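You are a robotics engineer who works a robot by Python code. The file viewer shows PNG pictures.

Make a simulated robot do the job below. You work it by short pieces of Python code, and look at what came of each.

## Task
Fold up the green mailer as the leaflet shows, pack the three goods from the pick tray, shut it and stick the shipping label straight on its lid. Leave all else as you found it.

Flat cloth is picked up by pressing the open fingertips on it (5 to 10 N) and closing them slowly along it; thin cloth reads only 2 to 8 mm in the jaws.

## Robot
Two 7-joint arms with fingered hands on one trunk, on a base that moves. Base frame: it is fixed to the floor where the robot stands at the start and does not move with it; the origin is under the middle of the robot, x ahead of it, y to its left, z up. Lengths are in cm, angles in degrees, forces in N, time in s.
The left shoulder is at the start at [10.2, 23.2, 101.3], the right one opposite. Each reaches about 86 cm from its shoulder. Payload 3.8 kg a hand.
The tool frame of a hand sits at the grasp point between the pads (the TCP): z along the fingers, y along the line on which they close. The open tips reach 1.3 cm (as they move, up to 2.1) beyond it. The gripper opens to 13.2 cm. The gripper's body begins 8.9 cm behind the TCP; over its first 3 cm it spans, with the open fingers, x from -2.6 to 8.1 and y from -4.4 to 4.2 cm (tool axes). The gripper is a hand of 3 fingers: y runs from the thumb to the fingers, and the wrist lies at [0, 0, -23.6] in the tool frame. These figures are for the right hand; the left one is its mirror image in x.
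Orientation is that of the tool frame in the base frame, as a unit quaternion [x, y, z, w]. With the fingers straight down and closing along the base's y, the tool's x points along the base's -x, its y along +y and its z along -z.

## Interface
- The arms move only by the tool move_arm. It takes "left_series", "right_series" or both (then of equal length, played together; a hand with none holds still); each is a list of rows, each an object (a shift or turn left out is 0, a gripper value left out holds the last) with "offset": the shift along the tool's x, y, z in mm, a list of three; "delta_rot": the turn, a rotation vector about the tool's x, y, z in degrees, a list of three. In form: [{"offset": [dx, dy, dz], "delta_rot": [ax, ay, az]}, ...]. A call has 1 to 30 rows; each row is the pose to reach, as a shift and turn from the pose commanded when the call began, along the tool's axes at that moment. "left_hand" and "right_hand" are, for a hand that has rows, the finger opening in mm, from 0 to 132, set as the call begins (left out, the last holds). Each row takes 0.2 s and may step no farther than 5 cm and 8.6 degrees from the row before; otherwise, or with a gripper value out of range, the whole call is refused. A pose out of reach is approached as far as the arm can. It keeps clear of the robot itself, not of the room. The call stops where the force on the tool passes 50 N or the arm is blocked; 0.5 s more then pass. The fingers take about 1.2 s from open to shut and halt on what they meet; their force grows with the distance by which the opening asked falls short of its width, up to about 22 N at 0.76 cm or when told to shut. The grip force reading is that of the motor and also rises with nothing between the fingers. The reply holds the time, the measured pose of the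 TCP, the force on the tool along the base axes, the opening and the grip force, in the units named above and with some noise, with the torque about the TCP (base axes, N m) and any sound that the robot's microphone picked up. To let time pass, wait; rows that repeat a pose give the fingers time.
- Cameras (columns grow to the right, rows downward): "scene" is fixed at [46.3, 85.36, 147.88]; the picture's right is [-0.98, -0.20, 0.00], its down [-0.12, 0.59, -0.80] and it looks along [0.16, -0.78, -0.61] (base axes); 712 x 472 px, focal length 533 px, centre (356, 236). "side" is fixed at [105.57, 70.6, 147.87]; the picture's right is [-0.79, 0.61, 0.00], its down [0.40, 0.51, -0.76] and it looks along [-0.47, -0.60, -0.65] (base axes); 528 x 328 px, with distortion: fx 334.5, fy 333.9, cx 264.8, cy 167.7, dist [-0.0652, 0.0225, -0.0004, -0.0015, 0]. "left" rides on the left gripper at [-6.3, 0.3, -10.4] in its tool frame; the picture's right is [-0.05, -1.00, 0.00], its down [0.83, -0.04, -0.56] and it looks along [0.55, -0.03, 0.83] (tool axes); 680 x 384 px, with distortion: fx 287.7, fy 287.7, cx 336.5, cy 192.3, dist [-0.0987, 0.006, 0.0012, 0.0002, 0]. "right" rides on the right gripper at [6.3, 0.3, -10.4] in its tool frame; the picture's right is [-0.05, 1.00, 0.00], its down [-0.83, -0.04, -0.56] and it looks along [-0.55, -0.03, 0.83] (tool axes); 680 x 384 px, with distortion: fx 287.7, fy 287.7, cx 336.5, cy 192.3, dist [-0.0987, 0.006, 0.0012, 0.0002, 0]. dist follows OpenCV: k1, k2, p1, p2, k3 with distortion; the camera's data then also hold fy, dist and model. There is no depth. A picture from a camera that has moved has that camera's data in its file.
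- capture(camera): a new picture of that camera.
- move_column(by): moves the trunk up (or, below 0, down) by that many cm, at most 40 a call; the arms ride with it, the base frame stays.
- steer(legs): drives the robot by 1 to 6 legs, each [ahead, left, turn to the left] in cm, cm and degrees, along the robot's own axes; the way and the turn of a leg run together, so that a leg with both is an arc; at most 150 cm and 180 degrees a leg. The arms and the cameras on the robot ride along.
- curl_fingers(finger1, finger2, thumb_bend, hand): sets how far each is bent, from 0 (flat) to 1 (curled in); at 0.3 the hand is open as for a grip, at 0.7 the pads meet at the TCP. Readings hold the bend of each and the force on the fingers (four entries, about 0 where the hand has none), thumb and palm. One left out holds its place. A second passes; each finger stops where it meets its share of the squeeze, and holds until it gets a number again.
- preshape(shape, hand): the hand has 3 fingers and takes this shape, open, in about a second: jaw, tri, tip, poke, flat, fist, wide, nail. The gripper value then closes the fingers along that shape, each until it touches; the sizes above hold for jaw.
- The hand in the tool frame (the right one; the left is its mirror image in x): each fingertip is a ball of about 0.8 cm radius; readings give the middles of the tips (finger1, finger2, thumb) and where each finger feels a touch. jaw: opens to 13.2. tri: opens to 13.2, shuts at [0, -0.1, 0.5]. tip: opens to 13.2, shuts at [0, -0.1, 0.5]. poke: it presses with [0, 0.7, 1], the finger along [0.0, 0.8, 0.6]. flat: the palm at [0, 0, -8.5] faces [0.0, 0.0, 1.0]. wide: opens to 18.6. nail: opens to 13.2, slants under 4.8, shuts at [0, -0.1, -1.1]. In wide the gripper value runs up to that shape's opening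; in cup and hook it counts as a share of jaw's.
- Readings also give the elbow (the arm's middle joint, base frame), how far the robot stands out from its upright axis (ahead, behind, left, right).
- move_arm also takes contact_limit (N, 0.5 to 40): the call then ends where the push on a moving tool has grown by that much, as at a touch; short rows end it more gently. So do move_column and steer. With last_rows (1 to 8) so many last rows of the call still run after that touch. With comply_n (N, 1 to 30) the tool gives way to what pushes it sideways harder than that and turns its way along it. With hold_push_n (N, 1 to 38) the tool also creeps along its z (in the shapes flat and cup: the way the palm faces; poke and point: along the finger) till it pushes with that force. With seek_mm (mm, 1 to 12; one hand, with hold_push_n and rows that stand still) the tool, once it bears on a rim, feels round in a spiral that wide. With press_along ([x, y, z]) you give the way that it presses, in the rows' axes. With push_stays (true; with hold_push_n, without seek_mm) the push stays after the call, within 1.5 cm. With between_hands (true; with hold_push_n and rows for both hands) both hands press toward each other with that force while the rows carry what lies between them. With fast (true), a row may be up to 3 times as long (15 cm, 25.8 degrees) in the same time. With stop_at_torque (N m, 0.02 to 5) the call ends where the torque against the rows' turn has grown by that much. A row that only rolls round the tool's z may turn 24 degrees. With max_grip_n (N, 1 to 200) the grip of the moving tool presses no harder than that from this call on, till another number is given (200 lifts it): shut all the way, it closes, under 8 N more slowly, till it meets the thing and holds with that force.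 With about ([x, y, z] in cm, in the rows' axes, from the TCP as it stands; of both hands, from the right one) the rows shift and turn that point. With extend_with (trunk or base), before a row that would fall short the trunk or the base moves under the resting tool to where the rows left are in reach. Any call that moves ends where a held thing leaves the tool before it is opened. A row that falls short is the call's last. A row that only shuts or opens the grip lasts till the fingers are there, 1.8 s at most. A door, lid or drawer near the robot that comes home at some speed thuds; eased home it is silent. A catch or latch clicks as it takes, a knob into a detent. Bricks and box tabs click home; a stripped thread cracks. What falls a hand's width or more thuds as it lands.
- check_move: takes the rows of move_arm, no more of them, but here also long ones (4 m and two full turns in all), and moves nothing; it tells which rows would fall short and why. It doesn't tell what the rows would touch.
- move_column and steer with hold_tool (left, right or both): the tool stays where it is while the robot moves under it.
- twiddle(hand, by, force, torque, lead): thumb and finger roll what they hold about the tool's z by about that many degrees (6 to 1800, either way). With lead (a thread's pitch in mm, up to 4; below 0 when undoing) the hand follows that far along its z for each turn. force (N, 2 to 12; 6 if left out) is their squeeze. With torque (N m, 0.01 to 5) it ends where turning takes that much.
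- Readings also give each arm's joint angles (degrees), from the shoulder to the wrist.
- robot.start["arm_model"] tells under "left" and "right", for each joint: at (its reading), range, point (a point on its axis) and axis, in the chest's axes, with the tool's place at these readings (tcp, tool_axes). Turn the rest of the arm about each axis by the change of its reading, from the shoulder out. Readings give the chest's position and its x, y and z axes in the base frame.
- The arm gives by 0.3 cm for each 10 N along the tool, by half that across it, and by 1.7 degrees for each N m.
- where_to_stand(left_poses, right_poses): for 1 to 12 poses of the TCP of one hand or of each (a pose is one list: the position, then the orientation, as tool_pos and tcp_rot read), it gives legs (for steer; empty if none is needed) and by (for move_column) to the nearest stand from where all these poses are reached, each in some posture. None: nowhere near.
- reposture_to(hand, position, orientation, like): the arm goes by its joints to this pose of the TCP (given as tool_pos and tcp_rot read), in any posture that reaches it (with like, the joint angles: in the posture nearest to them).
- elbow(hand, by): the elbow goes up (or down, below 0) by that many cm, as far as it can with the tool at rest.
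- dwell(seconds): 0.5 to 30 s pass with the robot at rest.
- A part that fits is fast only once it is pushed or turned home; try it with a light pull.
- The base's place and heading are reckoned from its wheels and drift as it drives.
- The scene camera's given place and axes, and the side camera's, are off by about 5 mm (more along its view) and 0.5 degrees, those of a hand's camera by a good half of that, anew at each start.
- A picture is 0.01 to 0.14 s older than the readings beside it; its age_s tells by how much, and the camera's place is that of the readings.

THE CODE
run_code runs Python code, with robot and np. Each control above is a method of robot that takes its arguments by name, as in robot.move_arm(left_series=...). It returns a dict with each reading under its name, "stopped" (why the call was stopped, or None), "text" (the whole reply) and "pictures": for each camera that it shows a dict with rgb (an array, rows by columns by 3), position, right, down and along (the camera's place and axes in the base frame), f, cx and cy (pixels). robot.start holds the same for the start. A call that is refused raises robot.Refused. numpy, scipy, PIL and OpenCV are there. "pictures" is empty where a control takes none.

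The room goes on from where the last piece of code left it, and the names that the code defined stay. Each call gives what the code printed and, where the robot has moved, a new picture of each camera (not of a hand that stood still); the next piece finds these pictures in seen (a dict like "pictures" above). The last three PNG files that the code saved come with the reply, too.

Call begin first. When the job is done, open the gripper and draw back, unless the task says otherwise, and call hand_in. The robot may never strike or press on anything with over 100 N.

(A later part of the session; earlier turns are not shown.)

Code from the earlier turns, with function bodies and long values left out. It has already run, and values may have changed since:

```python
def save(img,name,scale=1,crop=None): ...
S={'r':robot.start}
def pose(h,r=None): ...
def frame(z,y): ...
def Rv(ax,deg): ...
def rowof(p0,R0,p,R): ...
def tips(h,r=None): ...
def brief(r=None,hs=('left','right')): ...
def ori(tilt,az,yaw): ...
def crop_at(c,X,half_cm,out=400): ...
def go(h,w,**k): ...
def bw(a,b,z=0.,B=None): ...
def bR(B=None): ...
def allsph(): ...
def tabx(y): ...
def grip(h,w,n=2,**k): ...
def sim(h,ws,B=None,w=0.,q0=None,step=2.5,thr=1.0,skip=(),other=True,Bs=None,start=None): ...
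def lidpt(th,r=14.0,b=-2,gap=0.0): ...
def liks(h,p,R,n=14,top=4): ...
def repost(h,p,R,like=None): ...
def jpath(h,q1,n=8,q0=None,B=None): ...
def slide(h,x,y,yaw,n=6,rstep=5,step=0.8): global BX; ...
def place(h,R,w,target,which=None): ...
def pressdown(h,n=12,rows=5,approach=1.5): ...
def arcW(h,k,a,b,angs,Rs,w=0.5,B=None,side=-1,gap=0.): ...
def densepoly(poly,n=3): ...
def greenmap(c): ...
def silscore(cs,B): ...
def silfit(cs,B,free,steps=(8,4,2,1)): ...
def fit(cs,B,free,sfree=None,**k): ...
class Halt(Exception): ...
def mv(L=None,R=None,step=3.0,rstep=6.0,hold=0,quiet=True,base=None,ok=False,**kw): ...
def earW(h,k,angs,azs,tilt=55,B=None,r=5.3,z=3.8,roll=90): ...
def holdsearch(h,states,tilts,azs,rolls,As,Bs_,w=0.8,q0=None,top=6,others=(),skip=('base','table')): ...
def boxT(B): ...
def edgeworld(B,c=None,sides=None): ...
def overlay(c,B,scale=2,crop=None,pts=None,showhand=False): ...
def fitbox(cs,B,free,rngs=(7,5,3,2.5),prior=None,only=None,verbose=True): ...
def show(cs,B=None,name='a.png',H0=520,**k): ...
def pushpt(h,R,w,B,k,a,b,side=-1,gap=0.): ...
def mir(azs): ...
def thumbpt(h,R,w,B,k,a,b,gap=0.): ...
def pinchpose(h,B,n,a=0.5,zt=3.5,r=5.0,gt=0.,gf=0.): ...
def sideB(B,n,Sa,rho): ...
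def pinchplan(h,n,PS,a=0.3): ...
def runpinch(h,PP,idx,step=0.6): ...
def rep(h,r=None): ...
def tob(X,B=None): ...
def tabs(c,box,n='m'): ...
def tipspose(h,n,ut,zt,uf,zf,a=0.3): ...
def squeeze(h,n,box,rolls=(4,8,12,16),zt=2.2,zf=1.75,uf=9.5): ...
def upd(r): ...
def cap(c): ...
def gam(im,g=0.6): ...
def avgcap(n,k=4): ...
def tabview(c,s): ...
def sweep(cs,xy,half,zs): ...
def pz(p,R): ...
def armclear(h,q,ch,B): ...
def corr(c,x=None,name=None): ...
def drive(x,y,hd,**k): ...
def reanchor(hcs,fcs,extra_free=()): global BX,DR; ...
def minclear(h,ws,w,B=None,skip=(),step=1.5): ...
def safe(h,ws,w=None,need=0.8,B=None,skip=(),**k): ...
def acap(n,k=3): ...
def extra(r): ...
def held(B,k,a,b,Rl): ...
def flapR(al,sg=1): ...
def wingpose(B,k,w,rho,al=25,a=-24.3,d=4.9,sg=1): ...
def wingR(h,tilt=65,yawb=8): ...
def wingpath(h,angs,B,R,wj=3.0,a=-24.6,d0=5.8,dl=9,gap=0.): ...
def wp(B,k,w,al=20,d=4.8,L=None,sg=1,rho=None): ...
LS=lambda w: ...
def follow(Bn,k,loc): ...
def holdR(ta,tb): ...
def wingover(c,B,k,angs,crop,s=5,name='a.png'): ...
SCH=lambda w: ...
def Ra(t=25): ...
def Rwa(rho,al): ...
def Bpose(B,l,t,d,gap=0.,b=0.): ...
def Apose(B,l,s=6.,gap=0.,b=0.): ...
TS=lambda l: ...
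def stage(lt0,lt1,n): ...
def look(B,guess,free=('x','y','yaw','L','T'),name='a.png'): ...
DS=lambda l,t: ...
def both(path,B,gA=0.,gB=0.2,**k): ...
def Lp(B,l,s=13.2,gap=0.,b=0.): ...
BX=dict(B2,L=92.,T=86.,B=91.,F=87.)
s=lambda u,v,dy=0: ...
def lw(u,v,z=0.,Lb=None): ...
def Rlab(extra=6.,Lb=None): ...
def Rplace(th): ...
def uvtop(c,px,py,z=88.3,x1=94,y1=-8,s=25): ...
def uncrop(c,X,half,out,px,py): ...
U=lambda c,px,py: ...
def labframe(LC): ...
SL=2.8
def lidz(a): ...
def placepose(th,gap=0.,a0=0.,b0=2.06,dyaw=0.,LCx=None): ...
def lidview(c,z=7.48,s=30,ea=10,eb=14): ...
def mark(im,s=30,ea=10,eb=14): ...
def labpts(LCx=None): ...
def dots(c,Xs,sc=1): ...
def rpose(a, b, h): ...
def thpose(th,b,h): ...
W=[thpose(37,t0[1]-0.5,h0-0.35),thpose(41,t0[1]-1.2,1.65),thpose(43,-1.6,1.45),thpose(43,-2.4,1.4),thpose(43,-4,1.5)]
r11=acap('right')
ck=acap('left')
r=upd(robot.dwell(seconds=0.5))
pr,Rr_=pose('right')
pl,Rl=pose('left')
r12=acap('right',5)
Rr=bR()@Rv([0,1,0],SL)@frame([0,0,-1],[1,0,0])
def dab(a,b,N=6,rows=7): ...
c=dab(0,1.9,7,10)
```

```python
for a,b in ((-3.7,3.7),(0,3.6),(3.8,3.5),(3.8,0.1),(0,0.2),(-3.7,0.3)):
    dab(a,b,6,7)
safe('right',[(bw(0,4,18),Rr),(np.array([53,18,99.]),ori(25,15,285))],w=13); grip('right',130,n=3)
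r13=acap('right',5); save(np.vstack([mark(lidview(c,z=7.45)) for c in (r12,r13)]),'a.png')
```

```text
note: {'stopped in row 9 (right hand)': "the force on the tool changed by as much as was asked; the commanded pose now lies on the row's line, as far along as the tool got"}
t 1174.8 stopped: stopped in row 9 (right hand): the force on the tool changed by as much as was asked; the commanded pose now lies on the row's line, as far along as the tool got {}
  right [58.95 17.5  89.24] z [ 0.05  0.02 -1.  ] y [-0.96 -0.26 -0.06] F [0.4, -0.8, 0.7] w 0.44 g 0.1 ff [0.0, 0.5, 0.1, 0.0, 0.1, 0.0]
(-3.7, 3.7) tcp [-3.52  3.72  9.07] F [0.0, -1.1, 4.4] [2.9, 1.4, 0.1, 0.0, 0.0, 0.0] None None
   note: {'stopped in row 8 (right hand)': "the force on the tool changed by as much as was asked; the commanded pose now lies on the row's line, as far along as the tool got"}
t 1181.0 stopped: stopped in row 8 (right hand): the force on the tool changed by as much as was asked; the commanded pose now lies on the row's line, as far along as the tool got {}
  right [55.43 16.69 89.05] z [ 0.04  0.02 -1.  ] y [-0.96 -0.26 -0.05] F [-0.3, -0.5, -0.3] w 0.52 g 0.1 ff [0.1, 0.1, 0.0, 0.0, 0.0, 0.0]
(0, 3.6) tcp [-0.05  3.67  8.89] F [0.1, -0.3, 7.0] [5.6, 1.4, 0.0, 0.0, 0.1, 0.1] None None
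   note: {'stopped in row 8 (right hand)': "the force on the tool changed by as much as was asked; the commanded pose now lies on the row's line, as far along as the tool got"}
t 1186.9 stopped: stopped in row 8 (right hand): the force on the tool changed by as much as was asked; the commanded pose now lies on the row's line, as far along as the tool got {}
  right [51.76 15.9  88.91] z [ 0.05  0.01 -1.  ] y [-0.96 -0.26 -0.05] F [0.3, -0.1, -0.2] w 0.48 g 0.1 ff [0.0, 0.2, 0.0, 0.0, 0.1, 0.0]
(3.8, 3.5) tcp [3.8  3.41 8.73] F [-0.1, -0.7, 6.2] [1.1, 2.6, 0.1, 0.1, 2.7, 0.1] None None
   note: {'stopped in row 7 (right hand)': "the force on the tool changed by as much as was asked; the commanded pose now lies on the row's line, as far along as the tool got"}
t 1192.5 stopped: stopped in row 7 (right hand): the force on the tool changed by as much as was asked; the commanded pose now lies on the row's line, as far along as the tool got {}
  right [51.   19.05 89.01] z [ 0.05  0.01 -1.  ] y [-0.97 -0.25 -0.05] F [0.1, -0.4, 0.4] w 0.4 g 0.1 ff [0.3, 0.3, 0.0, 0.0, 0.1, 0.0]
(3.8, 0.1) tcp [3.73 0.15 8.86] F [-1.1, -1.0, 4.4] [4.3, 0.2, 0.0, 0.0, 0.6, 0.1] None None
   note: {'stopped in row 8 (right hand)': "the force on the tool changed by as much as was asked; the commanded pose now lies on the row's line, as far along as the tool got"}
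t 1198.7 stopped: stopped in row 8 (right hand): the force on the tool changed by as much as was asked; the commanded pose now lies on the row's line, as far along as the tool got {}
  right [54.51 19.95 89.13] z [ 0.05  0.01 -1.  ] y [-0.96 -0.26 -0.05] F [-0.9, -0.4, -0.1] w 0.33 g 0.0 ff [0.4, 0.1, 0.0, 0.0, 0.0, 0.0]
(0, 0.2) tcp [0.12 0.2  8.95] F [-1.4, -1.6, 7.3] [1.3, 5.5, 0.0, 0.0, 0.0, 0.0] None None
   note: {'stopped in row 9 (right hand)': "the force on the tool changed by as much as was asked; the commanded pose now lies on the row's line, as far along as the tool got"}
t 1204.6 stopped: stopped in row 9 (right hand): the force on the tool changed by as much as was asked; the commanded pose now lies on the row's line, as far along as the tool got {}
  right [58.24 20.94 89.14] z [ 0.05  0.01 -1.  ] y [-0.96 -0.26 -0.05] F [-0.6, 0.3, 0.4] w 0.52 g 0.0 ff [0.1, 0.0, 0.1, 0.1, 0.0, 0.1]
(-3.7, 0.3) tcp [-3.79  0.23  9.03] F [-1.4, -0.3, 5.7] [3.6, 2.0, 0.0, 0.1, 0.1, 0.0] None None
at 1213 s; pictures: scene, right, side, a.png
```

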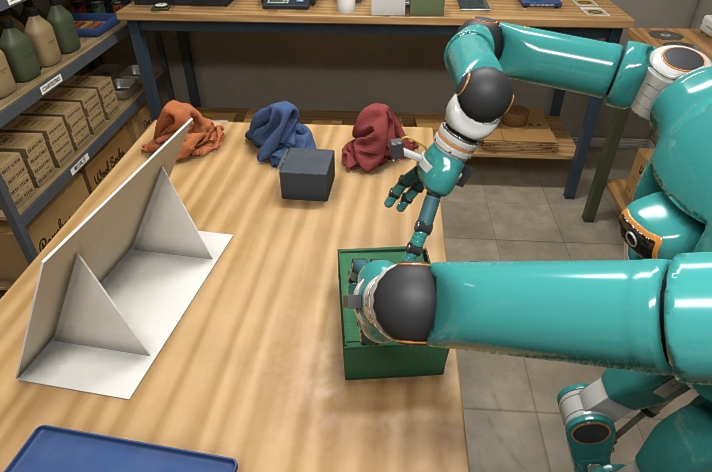

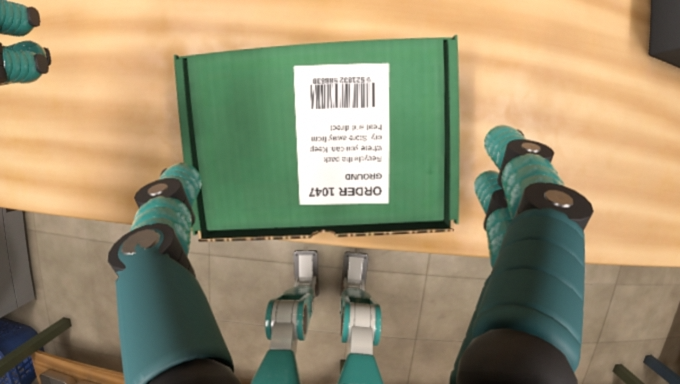

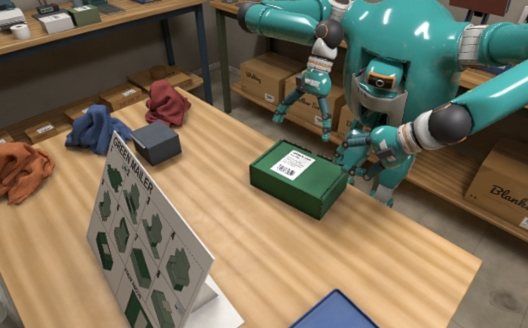

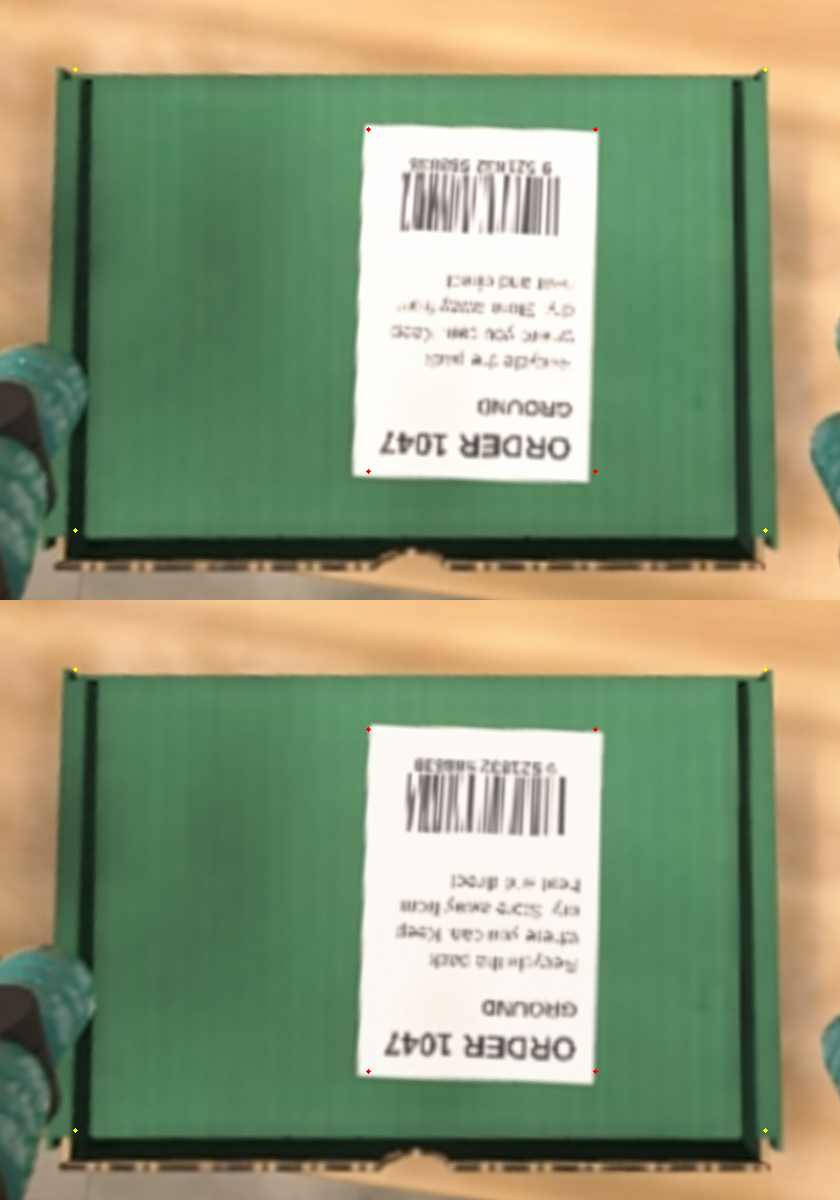

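```python
Rr2=bR()@Rv([0,1,0],-3)@frame([0,0,-1],[1,0,0])
grip('right',132,n=3); ft=np.mean(S['r']['right_fingertips'][:2],0); print(ft)
def fp(a,b,h): return bw(a,b,lidz(a)+0.8+h)-Rr2@ft
safe('right',[(fp(3.8,1.6,9),Rr2),(fp(3.8,1.6,1.5),Rr2)],need=0.8)
r=go('right',(fp(3.8,1.6,-0.3),Rr2),step=0.25,contact_limit=2.0,hold=1)
p,R=pose('right'); pa=[float(x) for x in R.T@[0,0,-1]]
r=upd(robot.move_arm(right_series=[{}]*6,hold_push_n=3,press_along=pa)); print(r['right_finger forces'],r.get('right_touch'),r['right_fingertips'],r.get('right_mean force'),[np.round(tob(x),2) for x in tips('right')])
t1=acap('right',3)
p,R=pose('right'); eb=bR()[:,1]
r=upd(robot.move_arm(right_series=[rowof(p,R,p+eb*s,R) for s in (0.1,0.2,0.3,0.4,0.45,0.45,0.45,0.45)],hold_push_n=3,press_along=pa))
print(r['right_finger forces'],r.get('right_touch'),r['right_fingertips'],np.array(r.get('right_mean force'))@bR(),[np.round(tob(x),2) for x in tips('right')],r.get('heard'))
t2=acap('right',3)
save(np.vstack([mark(lidview(c,z=7.45)) for c in (t1,t2)]),'a.png')
```

```text
[0.01 7.39 0.46]
   note: {'stopped in row 9 (right hand)': "the force on the tool changed by as much as was asked; the commanded pose now lies on the row's line, as far along as the tool got"}
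t 1220.0 stopped: stopped in row 9 (right hand): the force on the tool changed by as much as was asked; the commanded pose now lies on the row's line, as far along as the tool got {}
  right [58.39 19.75 88.21] z [-0.06 -0.02 -1.  ] y [-0.96 -0.26  0.06] F [0.6, 0.0, 0.8] w 13.04 g 0.0 ff [0.5, 0.7, 0.1, 0.0, 0.0, 0.0]
[1.9, 1.1, 0.0, 0.1, 0.0, 0.0] [[1.17, 7.33, 1.2], [-1.17, 7.42, 1.16], None] [[1.22, 7.43, 0.45], [-1.21, 7.36, 0.48], [-0.02, -7.47, 0.36]] [0.44, -0.06, 2.44] [array([4.  , 2.74, 8.16]), array([3.93, 0.31, 8.12]), array([-10.88,   1.52,   7.31])]
[1.2, 1.8, 0.1, 0.0, 0.0, 0.0] [[1.2, 7.46, 1.19], [-1.12, 7.33, 1.12], None] [[1.22, 7.43, 0.45], [-1.21, 7.36, 0.48], [-0.02, -7.47, 0.36]] [-0.38 -1.1   3.31] [array([3.9 , 3.16, 8.03]), array([3.83, 0.73, 7.99]), array([-10.98,   1.94,   7.18])] None
at 1223 s; pictures: scene, right, side, a.png
```

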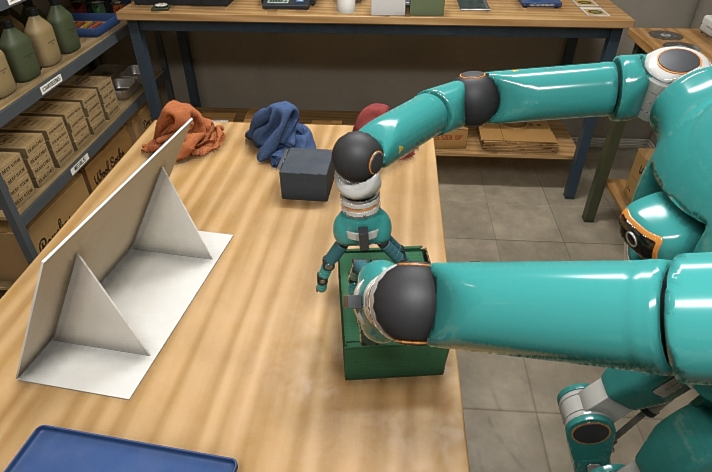

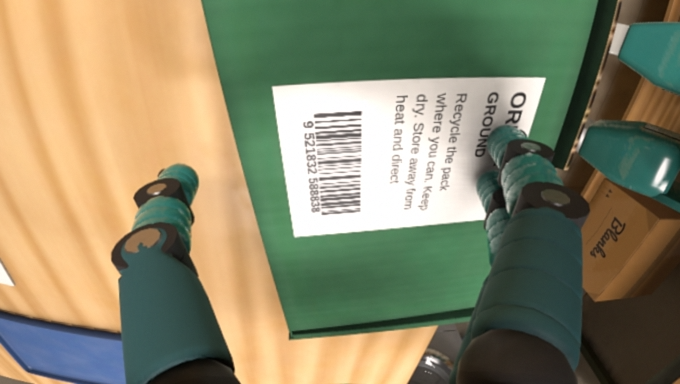

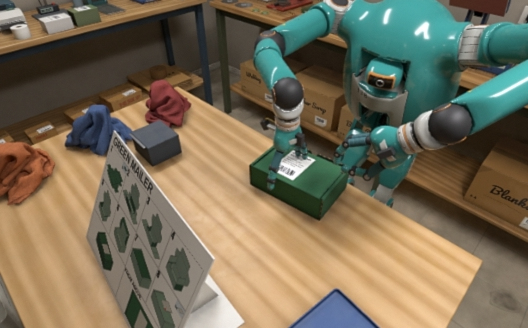

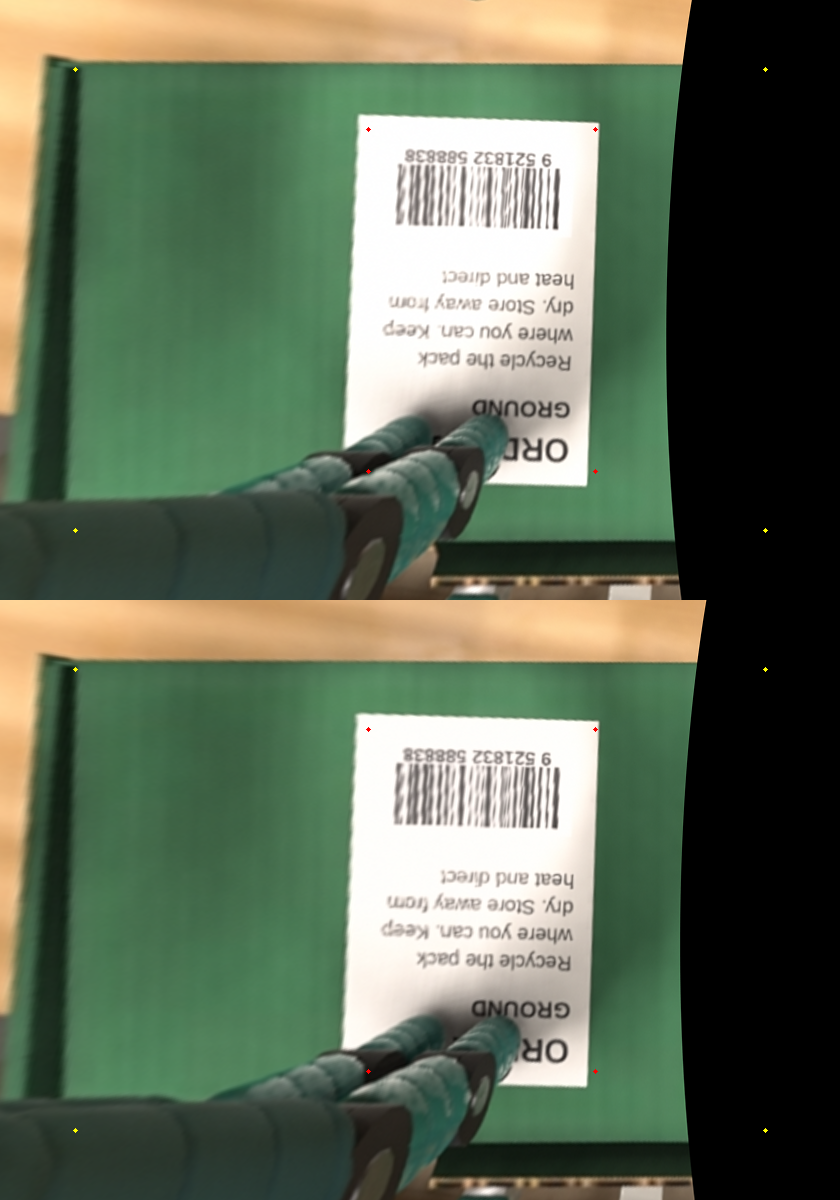

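```python
p,R=pose('right'); go('right',(p+[0,0,6],R),step=1.5)
safe('right',(bw(-4,7.5,14),Rr),w=0.4); grip('right',4,n=9)
Rn=bR()@Rv([0,1,0],SL)@Rv([1,0,0],2)@frame([0,0,-1],[1,0,0]); f2=np.array([-1.2,0.95,0.48])
def np_(a,b,h): return bw(a,b,lidz(a)+1.05+h)-Rn@f2
safe('right',(np_(-3.6,7.0,1.2),Rn),need=0.5)
r=go('right',(np_(-3.6,7.0,-0.5),Rn),step=0.25,contact_limit=2.0,hold=1)
p,R=pose('right'); pa=[float(x) for x in R.T@[0,0,-1]]
r=upd(robot.move_arm(right_series=[{}]*6,hold_push_n=3,press_along=pa)); print(r['right_finger forces'],r.get('right_touch'),[np.round(tob(x),2) for x in tips('right')])
t1=acap('right',3)
for k in range(5):
    p,R=pose('right')
    r=upd(robot.move_arm(right_series=[rowof(p,R,p-eb*s,R) for s in (0.12,0.25,0.25,0.25,0.25)],hold_push_n=3,press_along=pa))
    print(r['right_finger forces'],np.round(np.array(r.get('right_mean force'))@bR(),2),np.round(tob(tips('right')[1]),2),r.get('heard'))
t2=acap('right',3)
save(np.vstack([mark(lidview(c,z=7.45)) for c in (t1,t2)]),'a.png')
```

```text
note: {'stopped in row 8 (right hand)': "the force on the tool changed by as much as was asked; the commanded pose now lies on the row's line, as far along as the tool got"}
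t 1231.7 stopped: stopped in row 8 (right hand): the force on the tool changed by as much as was asked; the commanded pose now lies on the row's line, as far along as the tool got {}
  right [60.89 13.31 89.19] z [ 0.06 -0.02 -1.  ] y [-0.97 -0.26 -0.05] F [-0.2, 0.4, 1.1] w 0.45 g 0.1 ff [0.0, 0.1, 0.1, 0.1, 0.2, 0.0]
[0.0, 2.6, 0.0, 0.0, 0.1, 0.0] [None, [-1.6, 0.79, 1.42], None] [array([-3.28,  9.49,  8.59]), array([-3.43,  7.1 ,  8.55]), array([-5.37,  8.32,  8.64])]
[0.0, 2.3, 0.0, 0.0, 0.2, 0.0] [-0.19  1.01  2.67] [-3.5   6.84  8.42] None
[0.0, 3.5, 0.0, 0.1, 0.0, 0.1] [0.03 1.72 3.31] [-3.39  6.53  8.55] None
[0.0, 4.2, 0.1, 0.0, 0.1, 0.0] [0.07 2.12 2.97] [-3.45  6.33  8.55] None
[0.0, 5.2, 0.1, 0.0, 0.1, 0.0] [0.1  2.23 2.99] [-3.53  6.12  8.5 ] None
[0.1, 5.0, 0.1, 0.0, 0.1, 0.0] [0.31 1.81 3.18] [-3.53  5.8   8.54] None
at 1239 s; pictures: scene, right, side, a.png
```

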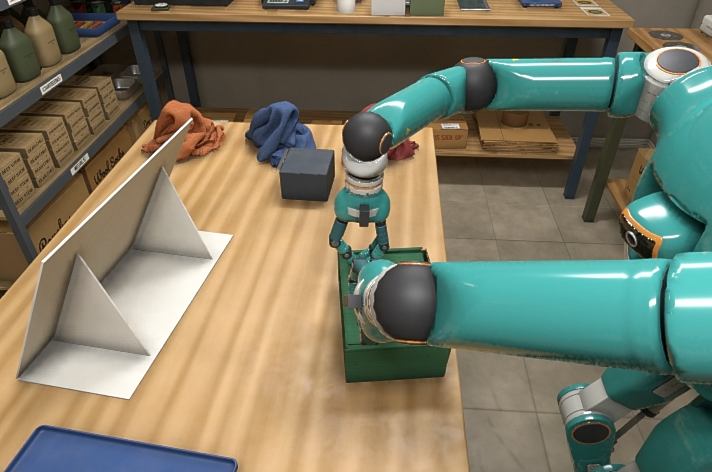

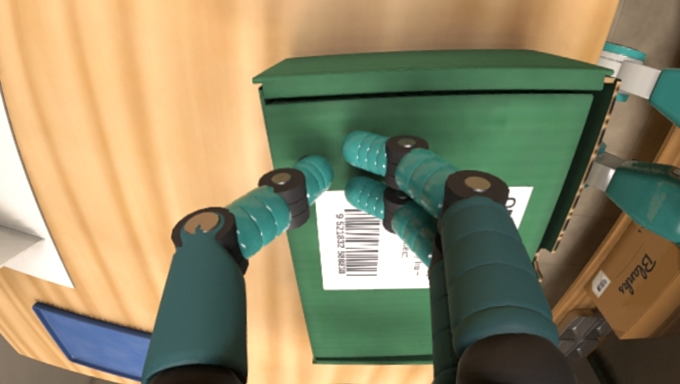

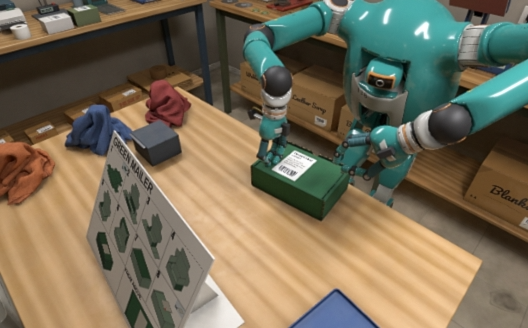

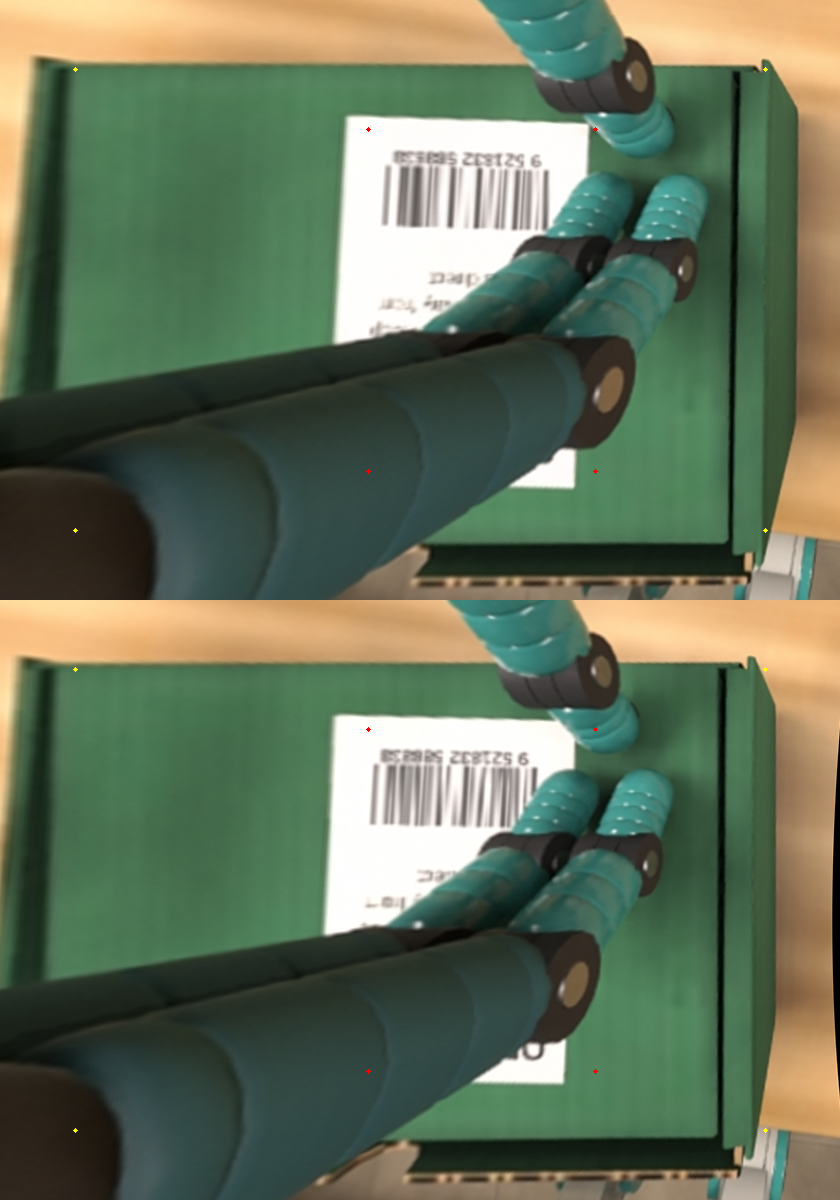

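```python
p,R=pose('right'); go('right',[(p+eb*0.2+[0,0,0.6],R),(p+eb*0.3+[0,0,5],R)],step=0.8)
safe('right',[(bw(0,6,18),Rr),(np.array([53,18,99.]),ori(25,15,285))],w=13); grip('right',130,n=4)
r14=acap('right',5)
BX=fitbox([r14],BX,['x','y','yaw'],rngs=(9,6,4,2.5))
save(mark(lidview(r14,z=7.45,s=45),s=45),'a.png')
safe('right',(np.array([44,-12,104.]),ori(15,10,280)),w=10)
pl,Rl=pose('left'); safe('left',(np.array([52,48,106.]),ori(35,-40,280)),w=10); grip('left',100,n=4,max_grip_n=200); grip('right',100,n=2,max_grip_n=200)
brief(); print(S['r']['left_joint angles'],S['r']['right_joint angles'])
print([ (np.round(bw(a,b),1), round(float(bw(a,b)[0]-tabx(bw(a,b)[1])),1)) for a,b in ((7.7,-11.5),(7.7,11.5))])
```

```text
{'x': 54.3, 'y': 20.5, 'yaw': 195.6} [('right', 336, 1.04)]
t 1252.0 stopped: None {}
  left [ 52.11  47.95 106.11] z [ 0.44 -0.37 -0.82] y [ 0.07 -0.9   0.44] F [-0.9, -0.9, -0.5] w 9.89 g 0.2 ff [0.0, 0.0, 0.0, 0.0, 0.0, 0.1]
  right [ 44.12 -12.17 103.99] z [ 0.25  0.05 -0.97] y [ 0.18 -0.98 -0.  ] F [-0.7, 0.4, 0.3] w 9.86 g 0.1 ff [0.0, 0.1, 0.0, 0.0, 0.0, 0.0]
[141.9, 89.2, -121.4, 100.5, -50.6, 48.6, 113.0] [93.5, 108.1, -52.6, 135.7, -75.5, 83.6, -35.4]
[(array([43.8, 29.5, 80.1]), 1.8), (array([50. ,  7.4, 80.1]), 5.2)]
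at 1252 s; pictures: scene, right, left, side, a.png
```

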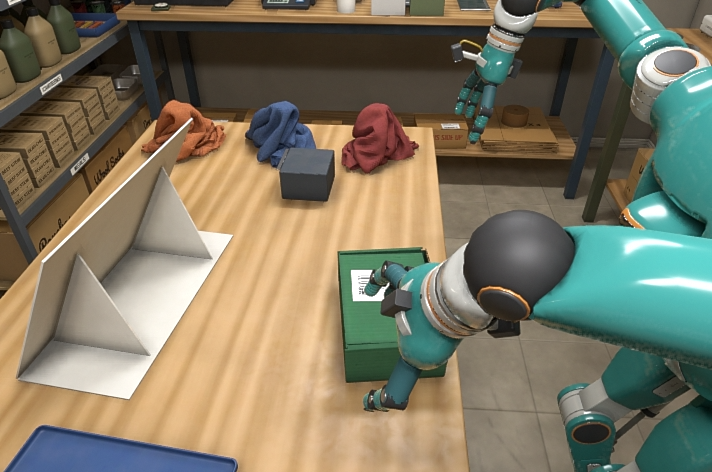

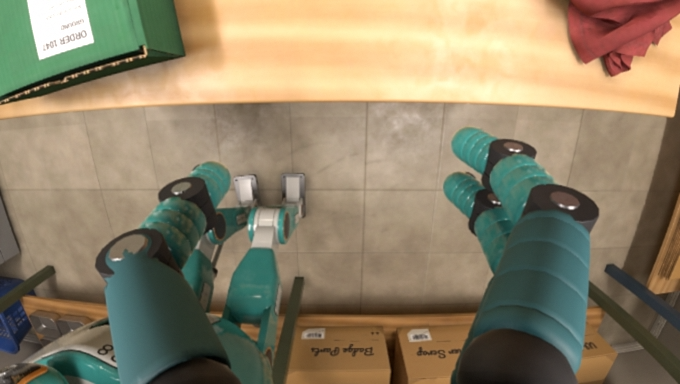

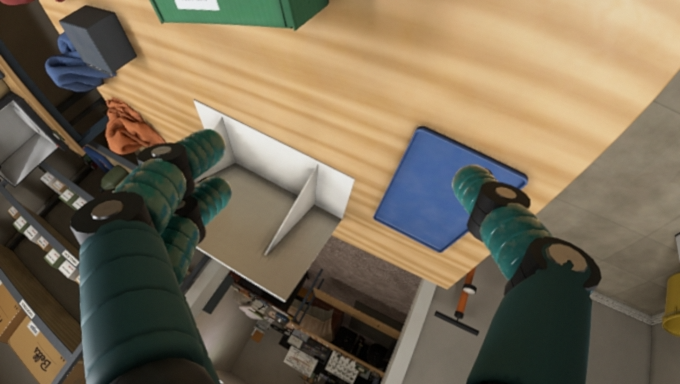

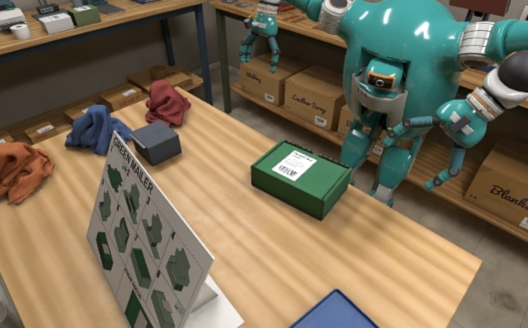

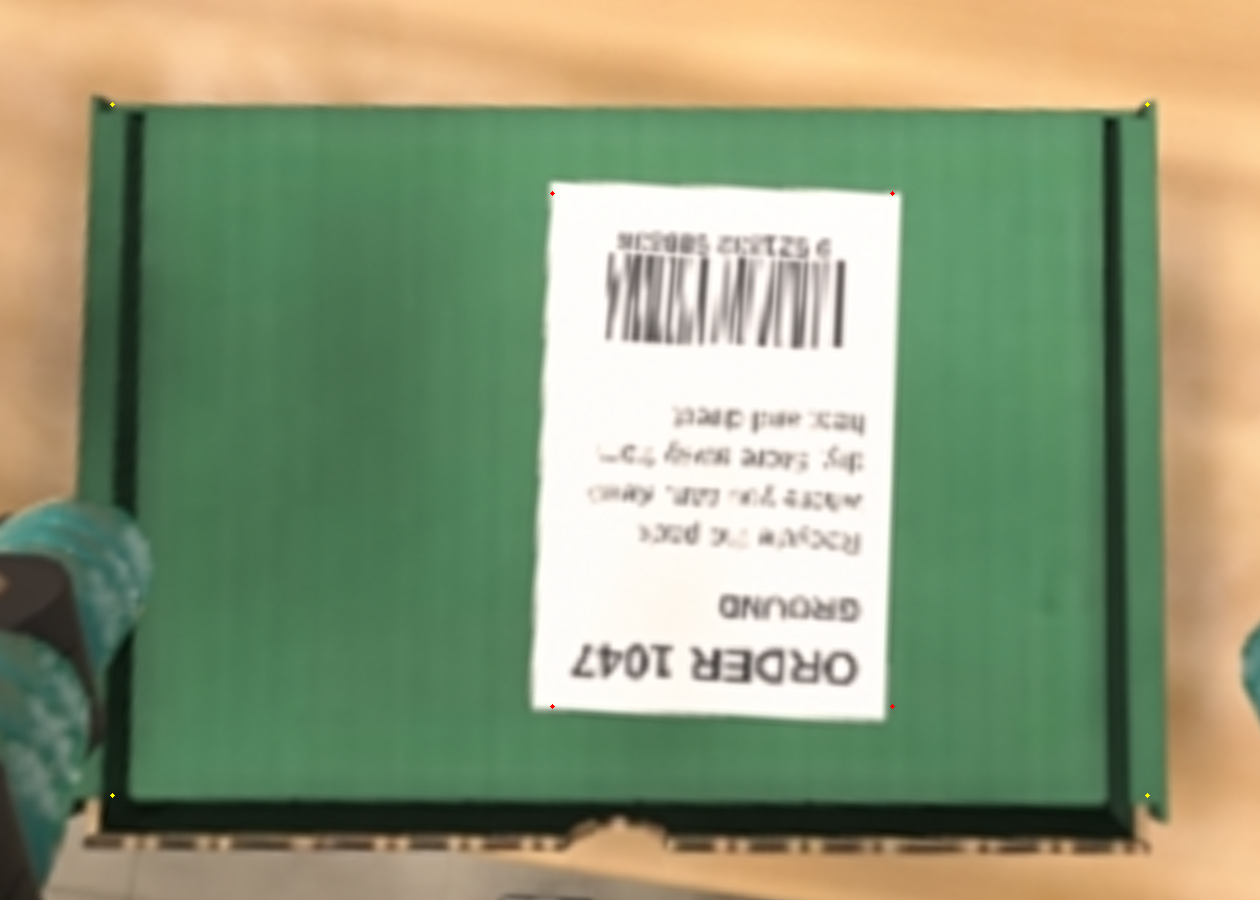

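```python
safe('left',[(np.array([50,52,106.]),ori(25,0,200)),(np.array([44,52,106.]),ori(15,10,120))]); print(S['r']['left_joint angles'])
a1=acap('side',4)
r=upd(robot.dwell(seconds=10)); print(r.get('heard'))
s1=acap('scene',4); a2=acap('side',4)
st=robot.start['pictures'] if 'pictures' in robot.start else robot.start
s0=st['scene']['rgb']; a0=st['side']['rgb']
save(np.vstack([s0,s1['rgb']]),'a.png',1.3); save(np.vstack([a0,a2['rgb']]),'b.png',1.7)
save(np.hstack([crop_at(c,bw(0,0,4),17,600) for c in (a1,a2)]),'c.png'); brief()
```

```text
[144.4, 92.2, -113.6, 112.7, -75.9, 75.2, -26.3]
None
t 1268.2 stopped: None {}
  left [ 43.97  52.02 106.01] z [ 0.26  0.05 -0.96] y [-0.49  0.87 -0.09] F [0.6, -0.7, 0.4] w 9.92 g 0.2 ff [0.0, 0.0, 0.1, 0.0, 0.1, 0.0]
  right [ 44.12 -12.17 103.99] z [ 0.25  0.05 -0.97] y [ 0.18 -0.98 -0.  ] F [-0.3, -0.4, 0.9] w 9.86 g 0.1 ff [0.1, 0.0, 0.0, 0.0, 0.0, 0.1]
at 1268 s; pictures: scene, left, side, a.png, b.png, c.png
```

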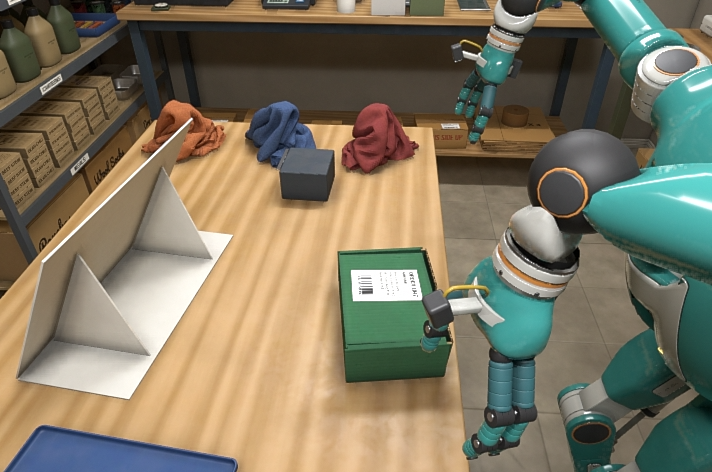

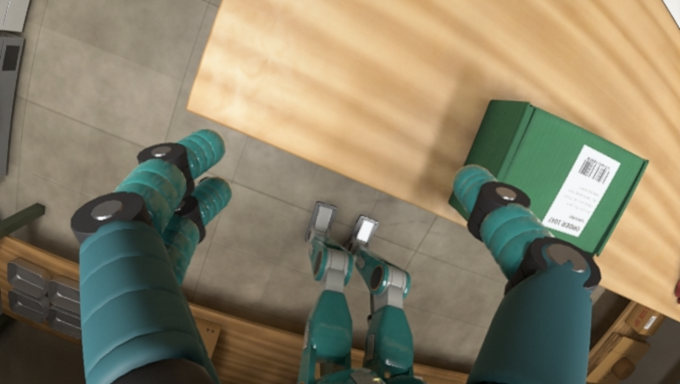

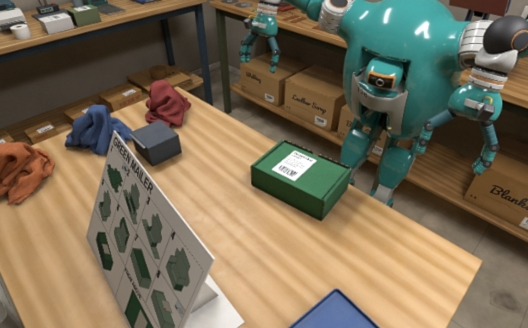

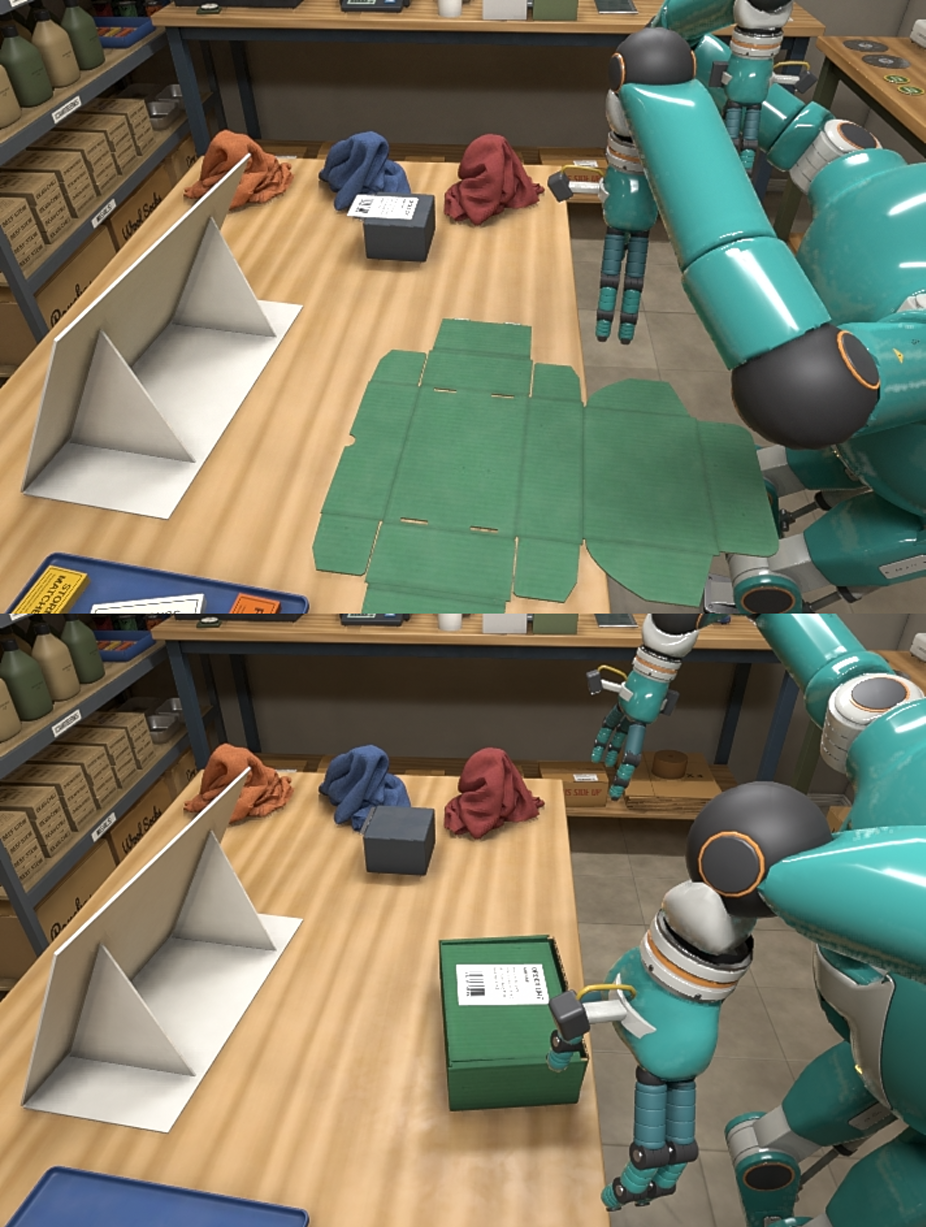

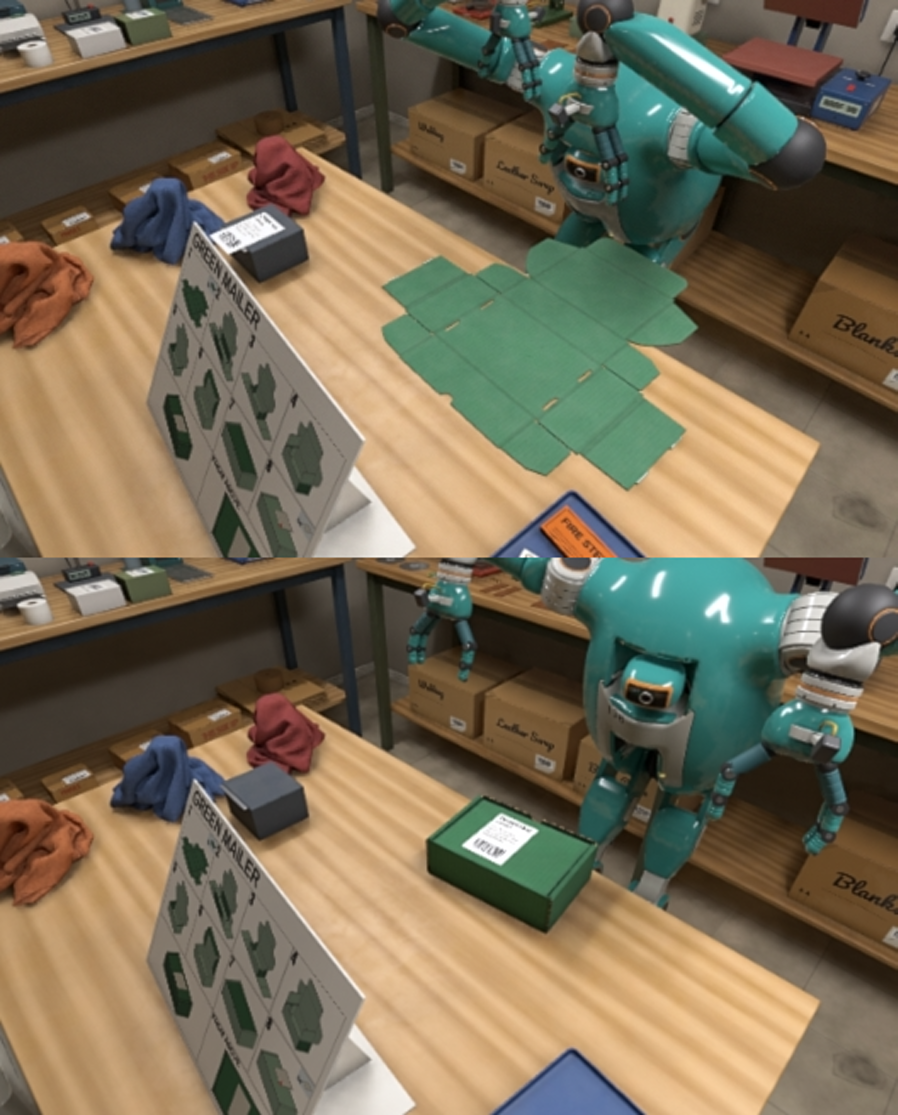

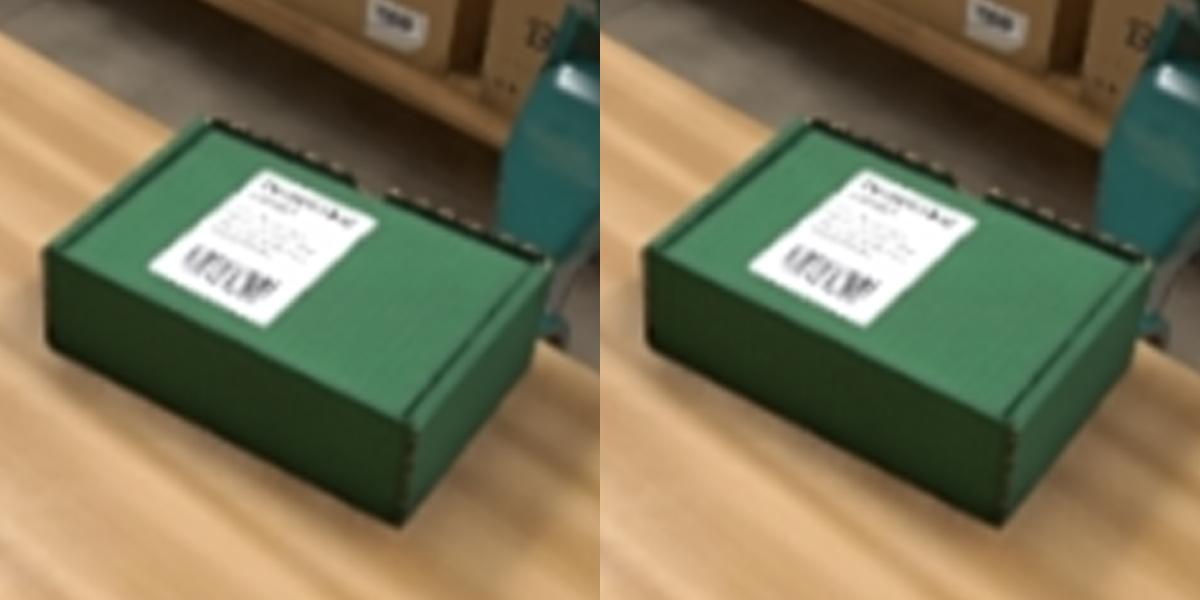

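Request:
hand_in()

```text
Handed in.
```

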